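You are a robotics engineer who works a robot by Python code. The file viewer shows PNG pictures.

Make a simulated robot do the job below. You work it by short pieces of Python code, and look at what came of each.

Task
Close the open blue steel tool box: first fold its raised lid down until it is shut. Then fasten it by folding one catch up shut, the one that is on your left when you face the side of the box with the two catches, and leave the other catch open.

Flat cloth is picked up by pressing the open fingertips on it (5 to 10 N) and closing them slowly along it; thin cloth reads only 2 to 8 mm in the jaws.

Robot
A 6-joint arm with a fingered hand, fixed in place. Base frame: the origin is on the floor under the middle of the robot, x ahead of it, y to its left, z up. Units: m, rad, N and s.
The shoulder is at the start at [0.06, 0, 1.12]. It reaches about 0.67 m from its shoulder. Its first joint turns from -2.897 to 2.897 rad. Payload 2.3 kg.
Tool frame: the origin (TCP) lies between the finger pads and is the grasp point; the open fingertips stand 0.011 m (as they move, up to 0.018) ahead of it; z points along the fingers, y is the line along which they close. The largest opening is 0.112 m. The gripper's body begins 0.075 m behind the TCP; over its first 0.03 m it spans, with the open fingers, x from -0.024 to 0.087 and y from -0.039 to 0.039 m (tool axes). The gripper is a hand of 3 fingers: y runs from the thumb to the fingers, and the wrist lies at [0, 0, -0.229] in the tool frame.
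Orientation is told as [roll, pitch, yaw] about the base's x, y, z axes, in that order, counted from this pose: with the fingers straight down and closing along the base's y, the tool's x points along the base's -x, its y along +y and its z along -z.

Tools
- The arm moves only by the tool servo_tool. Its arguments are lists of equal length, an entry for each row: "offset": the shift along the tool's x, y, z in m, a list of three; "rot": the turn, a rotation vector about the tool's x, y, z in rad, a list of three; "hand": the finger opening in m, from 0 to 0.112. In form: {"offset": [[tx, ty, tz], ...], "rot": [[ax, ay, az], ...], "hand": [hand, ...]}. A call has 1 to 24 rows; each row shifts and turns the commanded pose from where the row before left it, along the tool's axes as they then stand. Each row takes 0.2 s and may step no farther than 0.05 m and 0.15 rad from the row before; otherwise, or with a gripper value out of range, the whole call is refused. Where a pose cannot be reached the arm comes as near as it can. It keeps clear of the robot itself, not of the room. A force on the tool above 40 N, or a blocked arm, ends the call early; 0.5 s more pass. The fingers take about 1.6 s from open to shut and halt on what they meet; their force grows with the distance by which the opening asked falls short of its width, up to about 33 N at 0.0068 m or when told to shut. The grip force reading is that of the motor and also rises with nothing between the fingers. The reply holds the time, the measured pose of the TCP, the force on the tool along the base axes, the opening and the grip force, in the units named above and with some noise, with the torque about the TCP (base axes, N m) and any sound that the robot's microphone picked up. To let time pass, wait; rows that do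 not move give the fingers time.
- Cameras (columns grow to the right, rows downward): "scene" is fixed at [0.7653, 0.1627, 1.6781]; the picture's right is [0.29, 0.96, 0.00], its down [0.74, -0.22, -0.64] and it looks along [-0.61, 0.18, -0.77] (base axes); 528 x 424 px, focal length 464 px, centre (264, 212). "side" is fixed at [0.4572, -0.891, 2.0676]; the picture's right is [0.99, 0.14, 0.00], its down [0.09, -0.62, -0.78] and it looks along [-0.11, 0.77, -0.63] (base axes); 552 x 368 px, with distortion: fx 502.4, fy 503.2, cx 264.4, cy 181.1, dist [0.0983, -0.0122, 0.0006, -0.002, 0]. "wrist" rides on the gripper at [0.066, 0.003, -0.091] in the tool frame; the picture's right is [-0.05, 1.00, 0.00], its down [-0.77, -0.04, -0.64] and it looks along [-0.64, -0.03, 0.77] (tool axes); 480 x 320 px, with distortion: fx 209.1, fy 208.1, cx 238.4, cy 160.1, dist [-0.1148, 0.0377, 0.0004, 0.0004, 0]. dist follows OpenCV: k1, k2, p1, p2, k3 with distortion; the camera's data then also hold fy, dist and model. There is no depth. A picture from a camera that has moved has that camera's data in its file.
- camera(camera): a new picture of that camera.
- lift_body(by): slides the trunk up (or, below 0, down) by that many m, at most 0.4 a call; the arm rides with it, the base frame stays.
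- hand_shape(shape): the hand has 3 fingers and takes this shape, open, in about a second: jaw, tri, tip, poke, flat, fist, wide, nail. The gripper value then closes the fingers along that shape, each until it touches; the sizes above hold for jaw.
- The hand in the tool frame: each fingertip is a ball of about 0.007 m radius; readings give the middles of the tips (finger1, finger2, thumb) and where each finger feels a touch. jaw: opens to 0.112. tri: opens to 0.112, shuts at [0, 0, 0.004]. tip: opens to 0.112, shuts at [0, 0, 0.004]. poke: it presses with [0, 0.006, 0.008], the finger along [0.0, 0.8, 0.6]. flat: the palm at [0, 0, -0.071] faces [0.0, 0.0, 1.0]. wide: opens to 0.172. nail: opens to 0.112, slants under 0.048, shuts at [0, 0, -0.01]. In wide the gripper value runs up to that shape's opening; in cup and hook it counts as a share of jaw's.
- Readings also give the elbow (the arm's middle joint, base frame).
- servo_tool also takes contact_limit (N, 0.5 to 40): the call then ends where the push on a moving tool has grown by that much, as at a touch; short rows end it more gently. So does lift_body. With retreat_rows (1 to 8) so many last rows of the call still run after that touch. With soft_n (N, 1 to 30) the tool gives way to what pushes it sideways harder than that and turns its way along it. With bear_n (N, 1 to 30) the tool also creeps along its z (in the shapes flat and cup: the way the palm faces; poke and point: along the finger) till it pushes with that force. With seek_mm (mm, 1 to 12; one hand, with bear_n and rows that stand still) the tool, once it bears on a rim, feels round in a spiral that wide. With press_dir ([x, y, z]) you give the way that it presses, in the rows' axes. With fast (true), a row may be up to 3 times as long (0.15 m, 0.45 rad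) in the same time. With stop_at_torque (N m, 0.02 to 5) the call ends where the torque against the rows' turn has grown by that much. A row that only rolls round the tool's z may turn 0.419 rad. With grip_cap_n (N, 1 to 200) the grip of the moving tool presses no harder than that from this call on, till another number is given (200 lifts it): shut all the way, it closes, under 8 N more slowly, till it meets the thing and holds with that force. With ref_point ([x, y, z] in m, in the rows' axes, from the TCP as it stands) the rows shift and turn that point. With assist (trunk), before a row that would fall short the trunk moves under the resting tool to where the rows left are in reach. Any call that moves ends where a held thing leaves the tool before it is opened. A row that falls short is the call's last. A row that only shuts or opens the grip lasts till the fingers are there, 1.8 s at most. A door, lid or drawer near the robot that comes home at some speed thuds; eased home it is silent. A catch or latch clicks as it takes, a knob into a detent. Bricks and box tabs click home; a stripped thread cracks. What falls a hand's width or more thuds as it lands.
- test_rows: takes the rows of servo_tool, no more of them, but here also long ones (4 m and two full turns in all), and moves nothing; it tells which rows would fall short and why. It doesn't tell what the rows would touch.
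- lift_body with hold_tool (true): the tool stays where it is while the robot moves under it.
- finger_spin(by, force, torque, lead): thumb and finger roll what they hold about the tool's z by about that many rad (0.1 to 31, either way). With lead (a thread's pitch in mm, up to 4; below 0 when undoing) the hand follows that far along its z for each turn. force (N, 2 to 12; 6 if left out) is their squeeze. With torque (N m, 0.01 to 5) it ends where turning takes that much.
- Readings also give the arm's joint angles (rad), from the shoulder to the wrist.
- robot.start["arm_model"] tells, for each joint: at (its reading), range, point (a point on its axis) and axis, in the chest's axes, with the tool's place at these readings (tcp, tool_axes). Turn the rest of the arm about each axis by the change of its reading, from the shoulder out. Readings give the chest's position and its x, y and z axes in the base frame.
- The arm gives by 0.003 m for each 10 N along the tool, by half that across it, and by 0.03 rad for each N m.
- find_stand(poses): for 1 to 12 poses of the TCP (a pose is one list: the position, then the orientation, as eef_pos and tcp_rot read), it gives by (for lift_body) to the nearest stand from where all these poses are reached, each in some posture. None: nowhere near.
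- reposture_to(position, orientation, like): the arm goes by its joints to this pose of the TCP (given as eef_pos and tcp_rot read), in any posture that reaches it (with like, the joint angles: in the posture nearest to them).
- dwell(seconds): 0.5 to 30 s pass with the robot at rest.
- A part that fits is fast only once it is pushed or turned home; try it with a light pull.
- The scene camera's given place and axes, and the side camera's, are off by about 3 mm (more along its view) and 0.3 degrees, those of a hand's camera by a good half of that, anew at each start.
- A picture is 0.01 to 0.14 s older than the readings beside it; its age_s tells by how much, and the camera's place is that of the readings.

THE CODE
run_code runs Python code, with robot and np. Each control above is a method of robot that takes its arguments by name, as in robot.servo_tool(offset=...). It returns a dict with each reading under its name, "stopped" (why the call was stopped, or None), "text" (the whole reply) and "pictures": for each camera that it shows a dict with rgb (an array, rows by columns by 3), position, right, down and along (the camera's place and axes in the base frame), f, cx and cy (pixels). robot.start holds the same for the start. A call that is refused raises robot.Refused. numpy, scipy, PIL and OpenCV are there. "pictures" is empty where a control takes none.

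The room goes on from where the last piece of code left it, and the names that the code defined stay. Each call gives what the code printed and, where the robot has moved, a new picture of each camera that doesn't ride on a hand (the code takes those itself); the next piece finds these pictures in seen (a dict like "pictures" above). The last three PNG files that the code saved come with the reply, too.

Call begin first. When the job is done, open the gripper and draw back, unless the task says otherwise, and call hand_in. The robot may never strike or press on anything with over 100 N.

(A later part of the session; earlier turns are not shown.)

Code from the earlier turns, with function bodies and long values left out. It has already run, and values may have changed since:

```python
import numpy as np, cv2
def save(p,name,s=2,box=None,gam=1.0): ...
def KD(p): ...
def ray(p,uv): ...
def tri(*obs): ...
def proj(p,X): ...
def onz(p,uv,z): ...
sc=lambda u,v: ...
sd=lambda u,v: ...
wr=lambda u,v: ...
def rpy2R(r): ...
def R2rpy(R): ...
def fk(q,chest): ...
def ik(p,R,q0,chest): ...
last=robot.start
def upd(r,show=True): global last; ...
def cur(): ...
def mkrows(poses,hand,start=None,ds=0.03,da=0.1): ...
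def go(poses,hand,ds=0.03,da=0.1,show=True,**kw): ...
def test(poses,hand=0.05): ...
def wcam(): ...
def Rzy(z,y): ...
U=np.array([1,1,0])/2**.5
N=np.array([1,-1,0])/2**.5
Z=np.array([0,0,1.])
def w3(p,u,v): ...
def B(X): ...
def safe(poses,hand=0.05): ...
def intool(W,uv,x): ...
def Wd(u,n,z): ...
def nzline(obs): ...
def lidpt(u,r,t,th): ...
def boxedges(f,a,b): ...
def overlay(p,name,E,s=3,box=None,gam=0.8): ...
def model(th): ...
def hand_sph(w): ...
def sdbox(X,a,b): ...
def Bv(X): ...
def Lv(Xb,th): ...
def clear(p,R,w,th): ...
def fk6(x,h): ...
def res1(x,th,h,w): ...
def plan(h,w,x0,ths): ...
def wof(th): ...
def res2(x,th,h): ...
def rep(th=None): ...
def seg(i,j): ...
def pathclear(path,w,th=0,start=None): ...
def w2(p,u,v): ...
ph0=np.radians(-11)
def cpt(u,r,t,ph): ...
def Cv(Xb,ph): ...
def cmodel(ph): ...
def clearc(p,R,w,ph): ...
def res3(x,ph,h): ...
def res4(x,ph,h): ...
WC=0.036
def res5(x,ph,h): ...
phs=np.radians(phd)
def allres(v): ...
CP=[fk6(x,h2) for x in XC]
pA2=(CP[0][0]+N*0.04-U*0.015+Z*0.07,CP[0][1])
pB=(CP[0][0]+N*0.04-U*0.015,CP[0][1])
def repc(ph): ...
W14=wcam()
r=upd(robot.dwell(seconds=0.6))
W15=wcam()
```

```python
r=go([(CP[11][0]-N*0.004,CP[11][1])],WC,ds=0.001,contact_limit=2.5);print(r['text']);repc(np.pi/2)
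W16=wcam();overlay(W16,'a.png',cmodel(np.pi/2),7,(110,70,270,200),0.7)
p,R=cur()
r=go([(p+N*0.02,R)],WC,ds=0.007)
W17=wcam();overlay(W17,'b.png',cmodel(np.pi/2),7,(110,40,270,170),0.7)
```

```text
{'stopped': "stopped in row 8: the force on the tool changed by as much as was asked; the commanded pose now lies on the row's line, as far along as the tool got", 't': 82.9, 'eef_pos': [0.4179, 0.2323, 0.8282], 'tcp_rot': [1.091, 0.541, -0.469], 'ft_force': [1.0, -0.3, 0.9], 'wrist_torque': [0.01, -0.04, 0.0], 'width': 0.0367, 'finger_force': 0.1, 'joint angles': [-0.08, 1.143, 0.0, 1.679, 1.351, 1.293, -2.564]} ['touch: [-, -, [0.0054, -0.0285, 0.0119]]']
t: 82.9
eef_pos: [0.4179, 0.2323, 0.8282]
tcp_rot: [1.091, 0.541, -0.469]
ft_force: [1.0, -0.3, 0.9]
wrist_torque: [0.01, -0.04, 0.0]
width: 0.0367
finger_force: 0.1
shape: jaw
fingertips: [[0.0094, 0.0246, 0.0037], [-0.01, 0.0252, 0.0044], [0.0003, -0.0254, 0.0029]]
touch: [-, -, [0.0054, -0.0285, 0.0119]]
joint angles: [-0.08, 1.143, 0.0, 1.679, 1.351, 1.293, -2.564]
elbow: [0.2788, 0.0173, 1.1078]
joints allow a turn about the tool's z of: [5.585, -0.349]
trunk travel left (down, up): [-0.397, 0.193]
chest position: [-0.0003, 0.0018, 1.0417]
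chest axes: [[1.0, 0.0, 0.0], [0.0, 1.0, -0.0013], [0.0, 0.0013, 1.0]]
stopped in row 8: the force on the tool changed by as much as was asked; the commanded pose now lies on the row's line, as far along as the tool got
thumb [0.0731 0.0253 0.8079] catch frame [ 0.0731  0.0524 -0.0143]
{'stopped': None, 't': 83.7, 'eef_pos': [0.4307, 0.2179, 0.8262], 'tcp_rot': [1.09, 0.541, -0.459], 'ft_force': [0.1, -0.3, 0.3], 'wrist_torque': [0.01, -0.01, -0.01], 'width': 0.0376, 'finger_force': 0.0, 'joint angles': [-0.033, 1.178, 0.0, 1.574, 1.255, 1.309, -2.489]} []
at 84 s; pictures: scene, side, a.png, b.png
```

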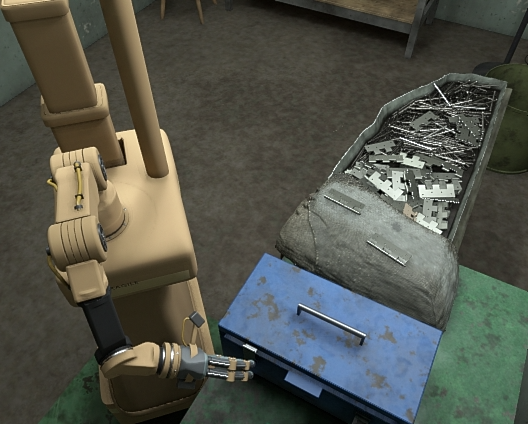

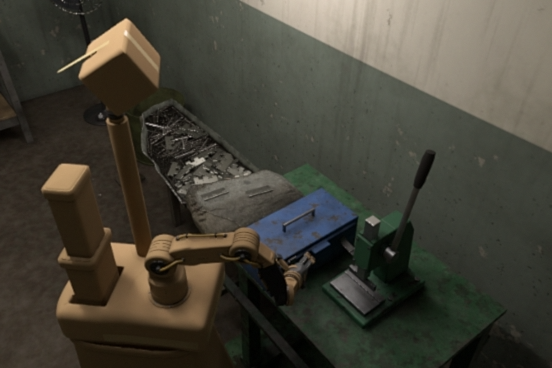

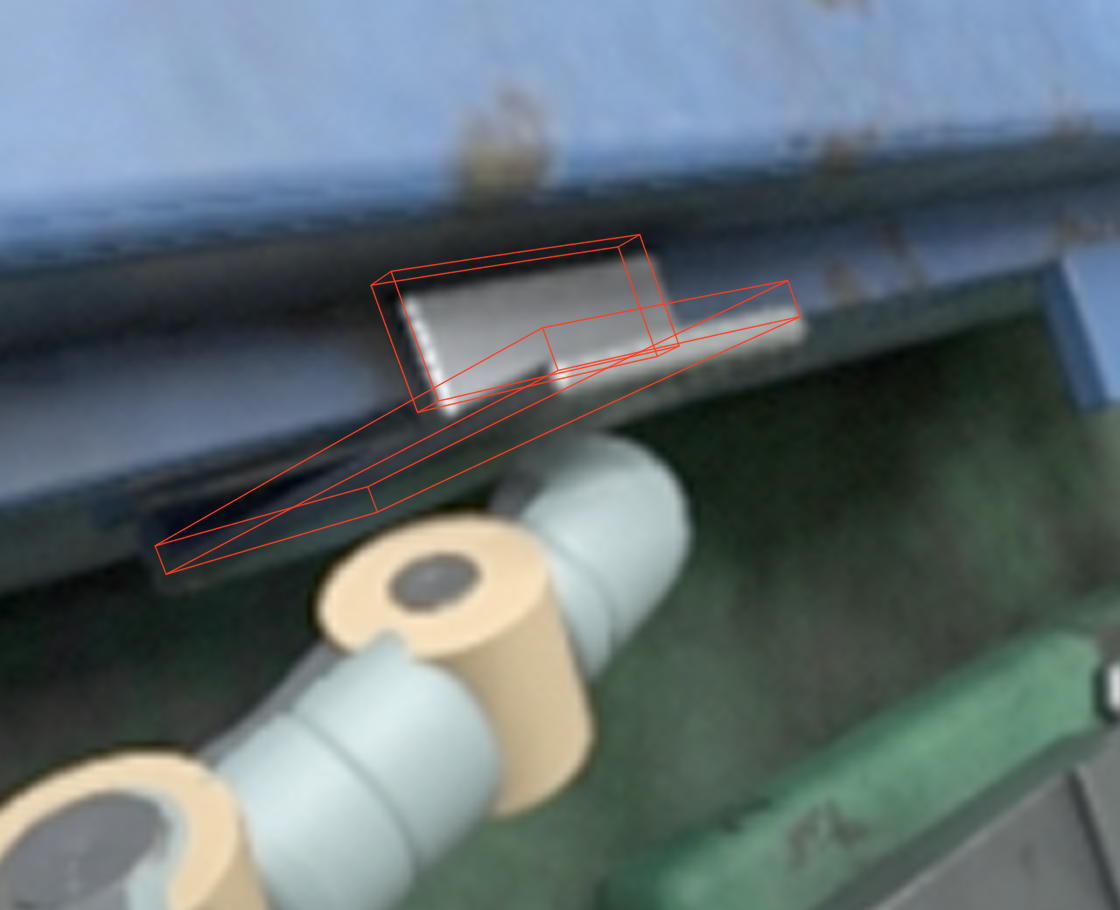

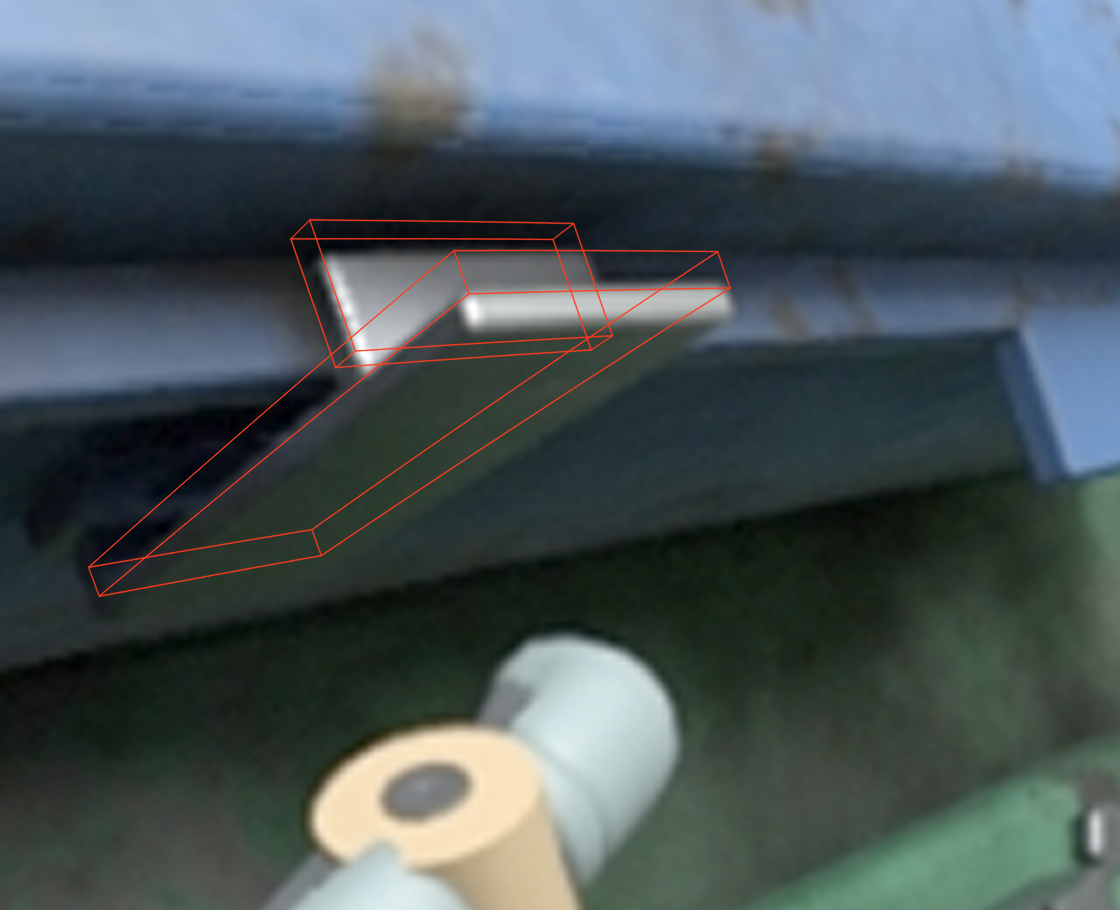

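```python
p,R=cur()
path=[(p+N*0.03-U*0.02+Z*0.02,R),(p+N*0.04-U*0.03+Z*0.13,R)]
pathclear(path,WC)
if safe(path):
    go(path,WC,ds=0.015,contact_limit=5)
    r=upd(robot.lift_body(by=0.078))
    go([cur()],0.112)
    fin=(np.array([0.40,0.12,1.02]),Rzy(0.35*U-0.45*N-0.8*Z,-N+0.4*Z))
    if safe([fin],0.112): go([fin],0.112,ds=0.02,da=0.07)
    upd(robot.dwell(seconds=2))
W18=wcam();save(W18,'a.png',3,gam=0.7)
Sa=robot.camera(camera='scene')['pictures']['scene'];save(Sa,'b.png',4,(200,230,470,424),0.7)
Da=robot.camera(camera='side')['pictures']['side'];save(Da,'c.png',6,(220,160,400,320),0.6)
```

```text
{'body': 0.036, 'slab': 0.035, 'lip': 0.029, 'catchL': 0.032}
{}
{'stopped': None, 't': 90.1, 'eef_pos': [0.4378, 0.1696, 0.9562], 'tcp_rot': [1.089, 0.537, -0.461], 'ft_force': [0.2, 0.2, -0.7], 'wrist_torque': [0.0, -0.03, -0.01], 'width': 0.0377, 'finger_force': 0.0, 'joint angles': [0.112, 0.754, 0.0, 1.676, 0.946, 1.435, -2.19]} []
{'stopped': None, 't': 91.6, 'eef_pos': [0.4391, 0.1693, 1.0354], 'tcp_rot': [1.092, 0.541, -0.46], 'ft_force': [0.3, 0.0, -0.1], 'wrist_torque': [-0.01, 0.0, -0.01], 'width': 0.0377, 'finger_force': 0.0, 'joint angles': [0.112, 0.757, 0.0, 1.676, 0.948, 1.435, -2.192]} []
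{'stopped': None, 't': 92.9, 'eef_pos': [0.4396, 0.1692, 1.0359], 'tcp_rot': [1.091, 0.539, -0.461], 'ft_force': [0.3, -0.2, 0.8], 'wrist_torque': [-0.03, 0.01, -0.01], 'width': 0.1108, 'finger_force': 0.1, 'joint angles': [0.112, 0.757, 0.0, 1.672, 0.946, 1.435, -2.19]} []
would fall short: row 1 (row 1: joint 6 at its end (1 is at the shoulder); short by 0.003 m and 0.052 rad; another posture of the arm reaches the last pose; with assist the robot looks for a place from which the rows are in reach)
fingertips at the last pose, as now bent (base frame): [[0.35, 0.154, 1.042], [0.365, 0.165, 1.049], [0.439, 0.085, 0.986]]
{'stopped': None, 't': 94.9, 'eef_pos': [0.4396, 0.1692, 1.0359], 'tcp_rot': [1.091, 0.539, -0.461], 'ft_force': [-1.1, 0.4, 0.2], 'wrist_torque': [-0.02, -0.01, 0.0], 'width': 0.1113, 'finger_force': 0.0, 'joint angles': [0.112, 0.757, 0.0, 1.672, 0.946, 1.435, -2.19]} []
at 95 s; pictures: scene, side, a.png, b.png, c.png
```

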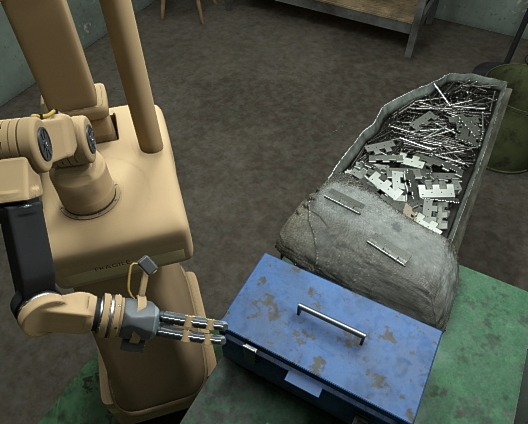

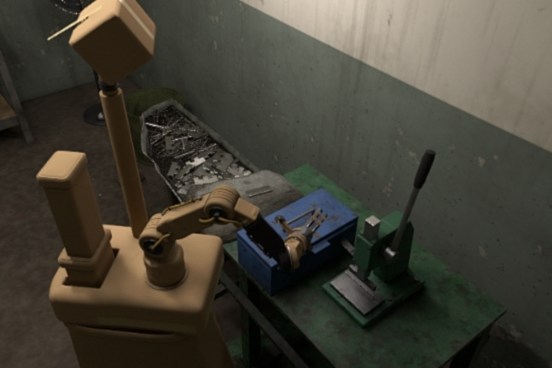

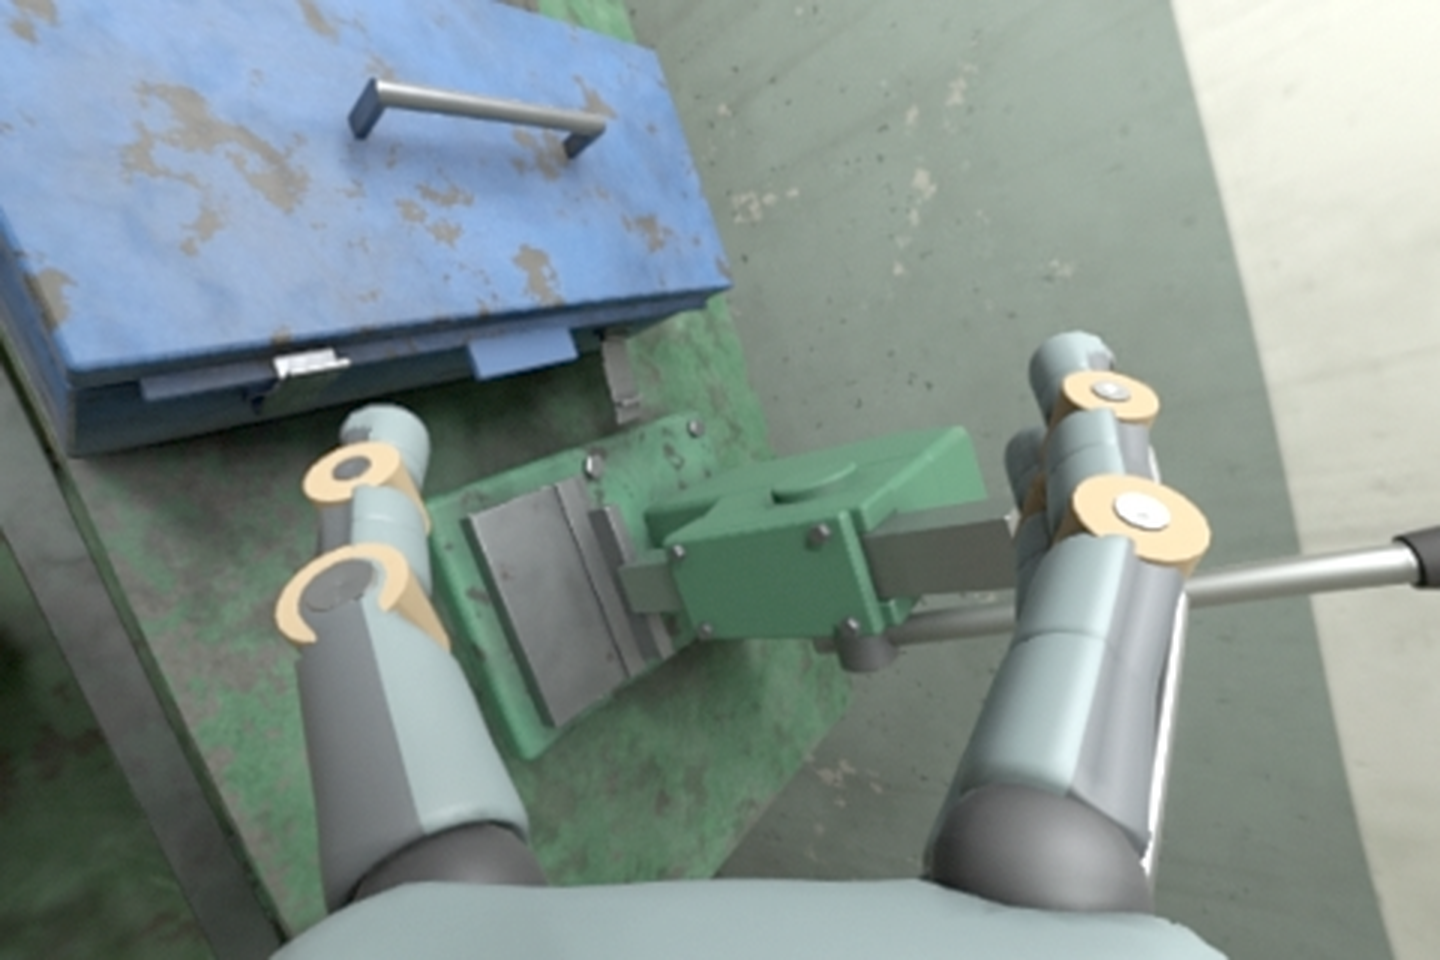

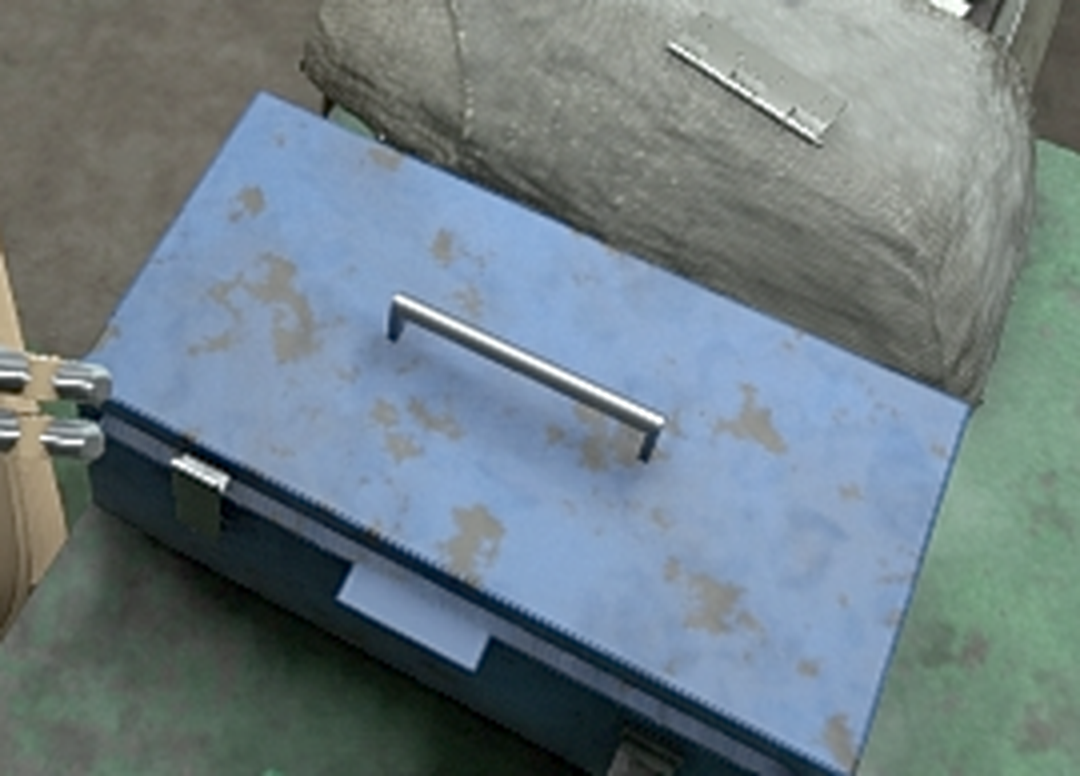

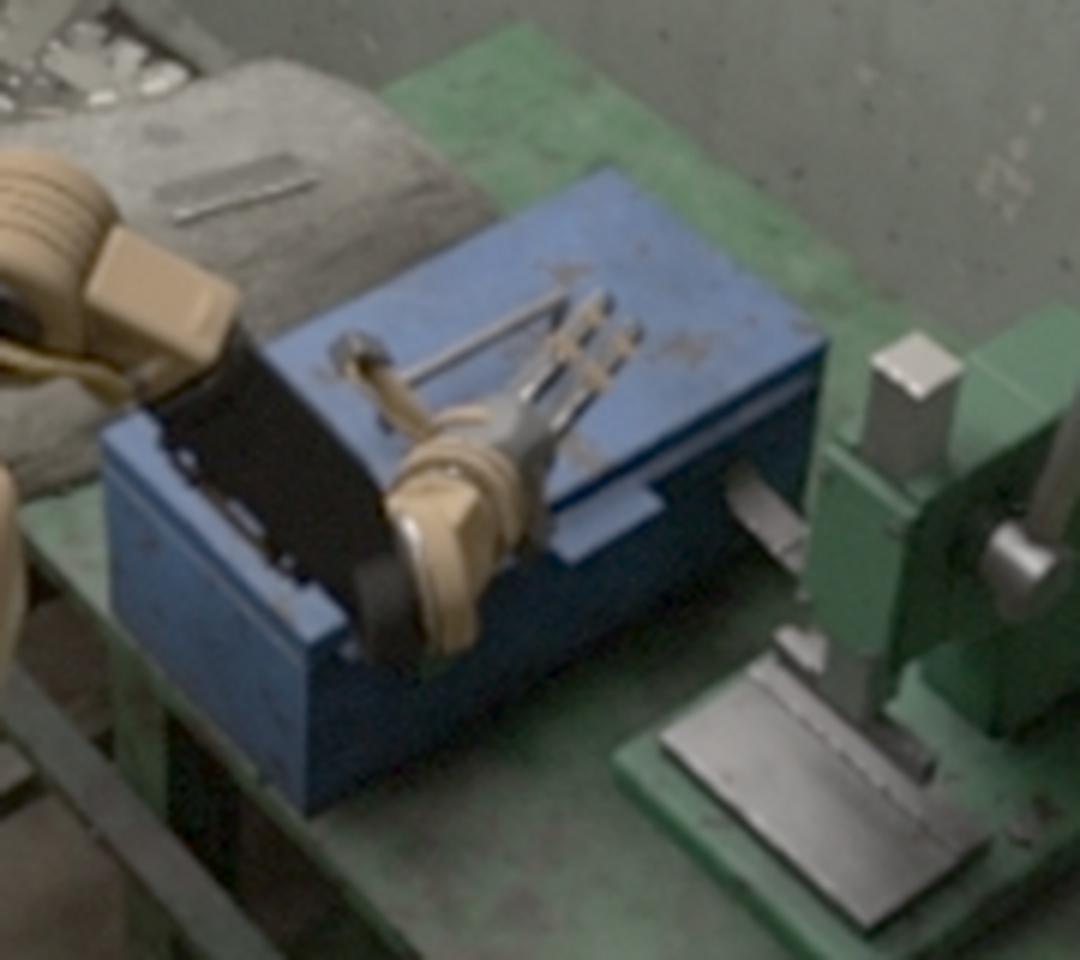

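Request:
hand_in()

```text
Handed in.
```

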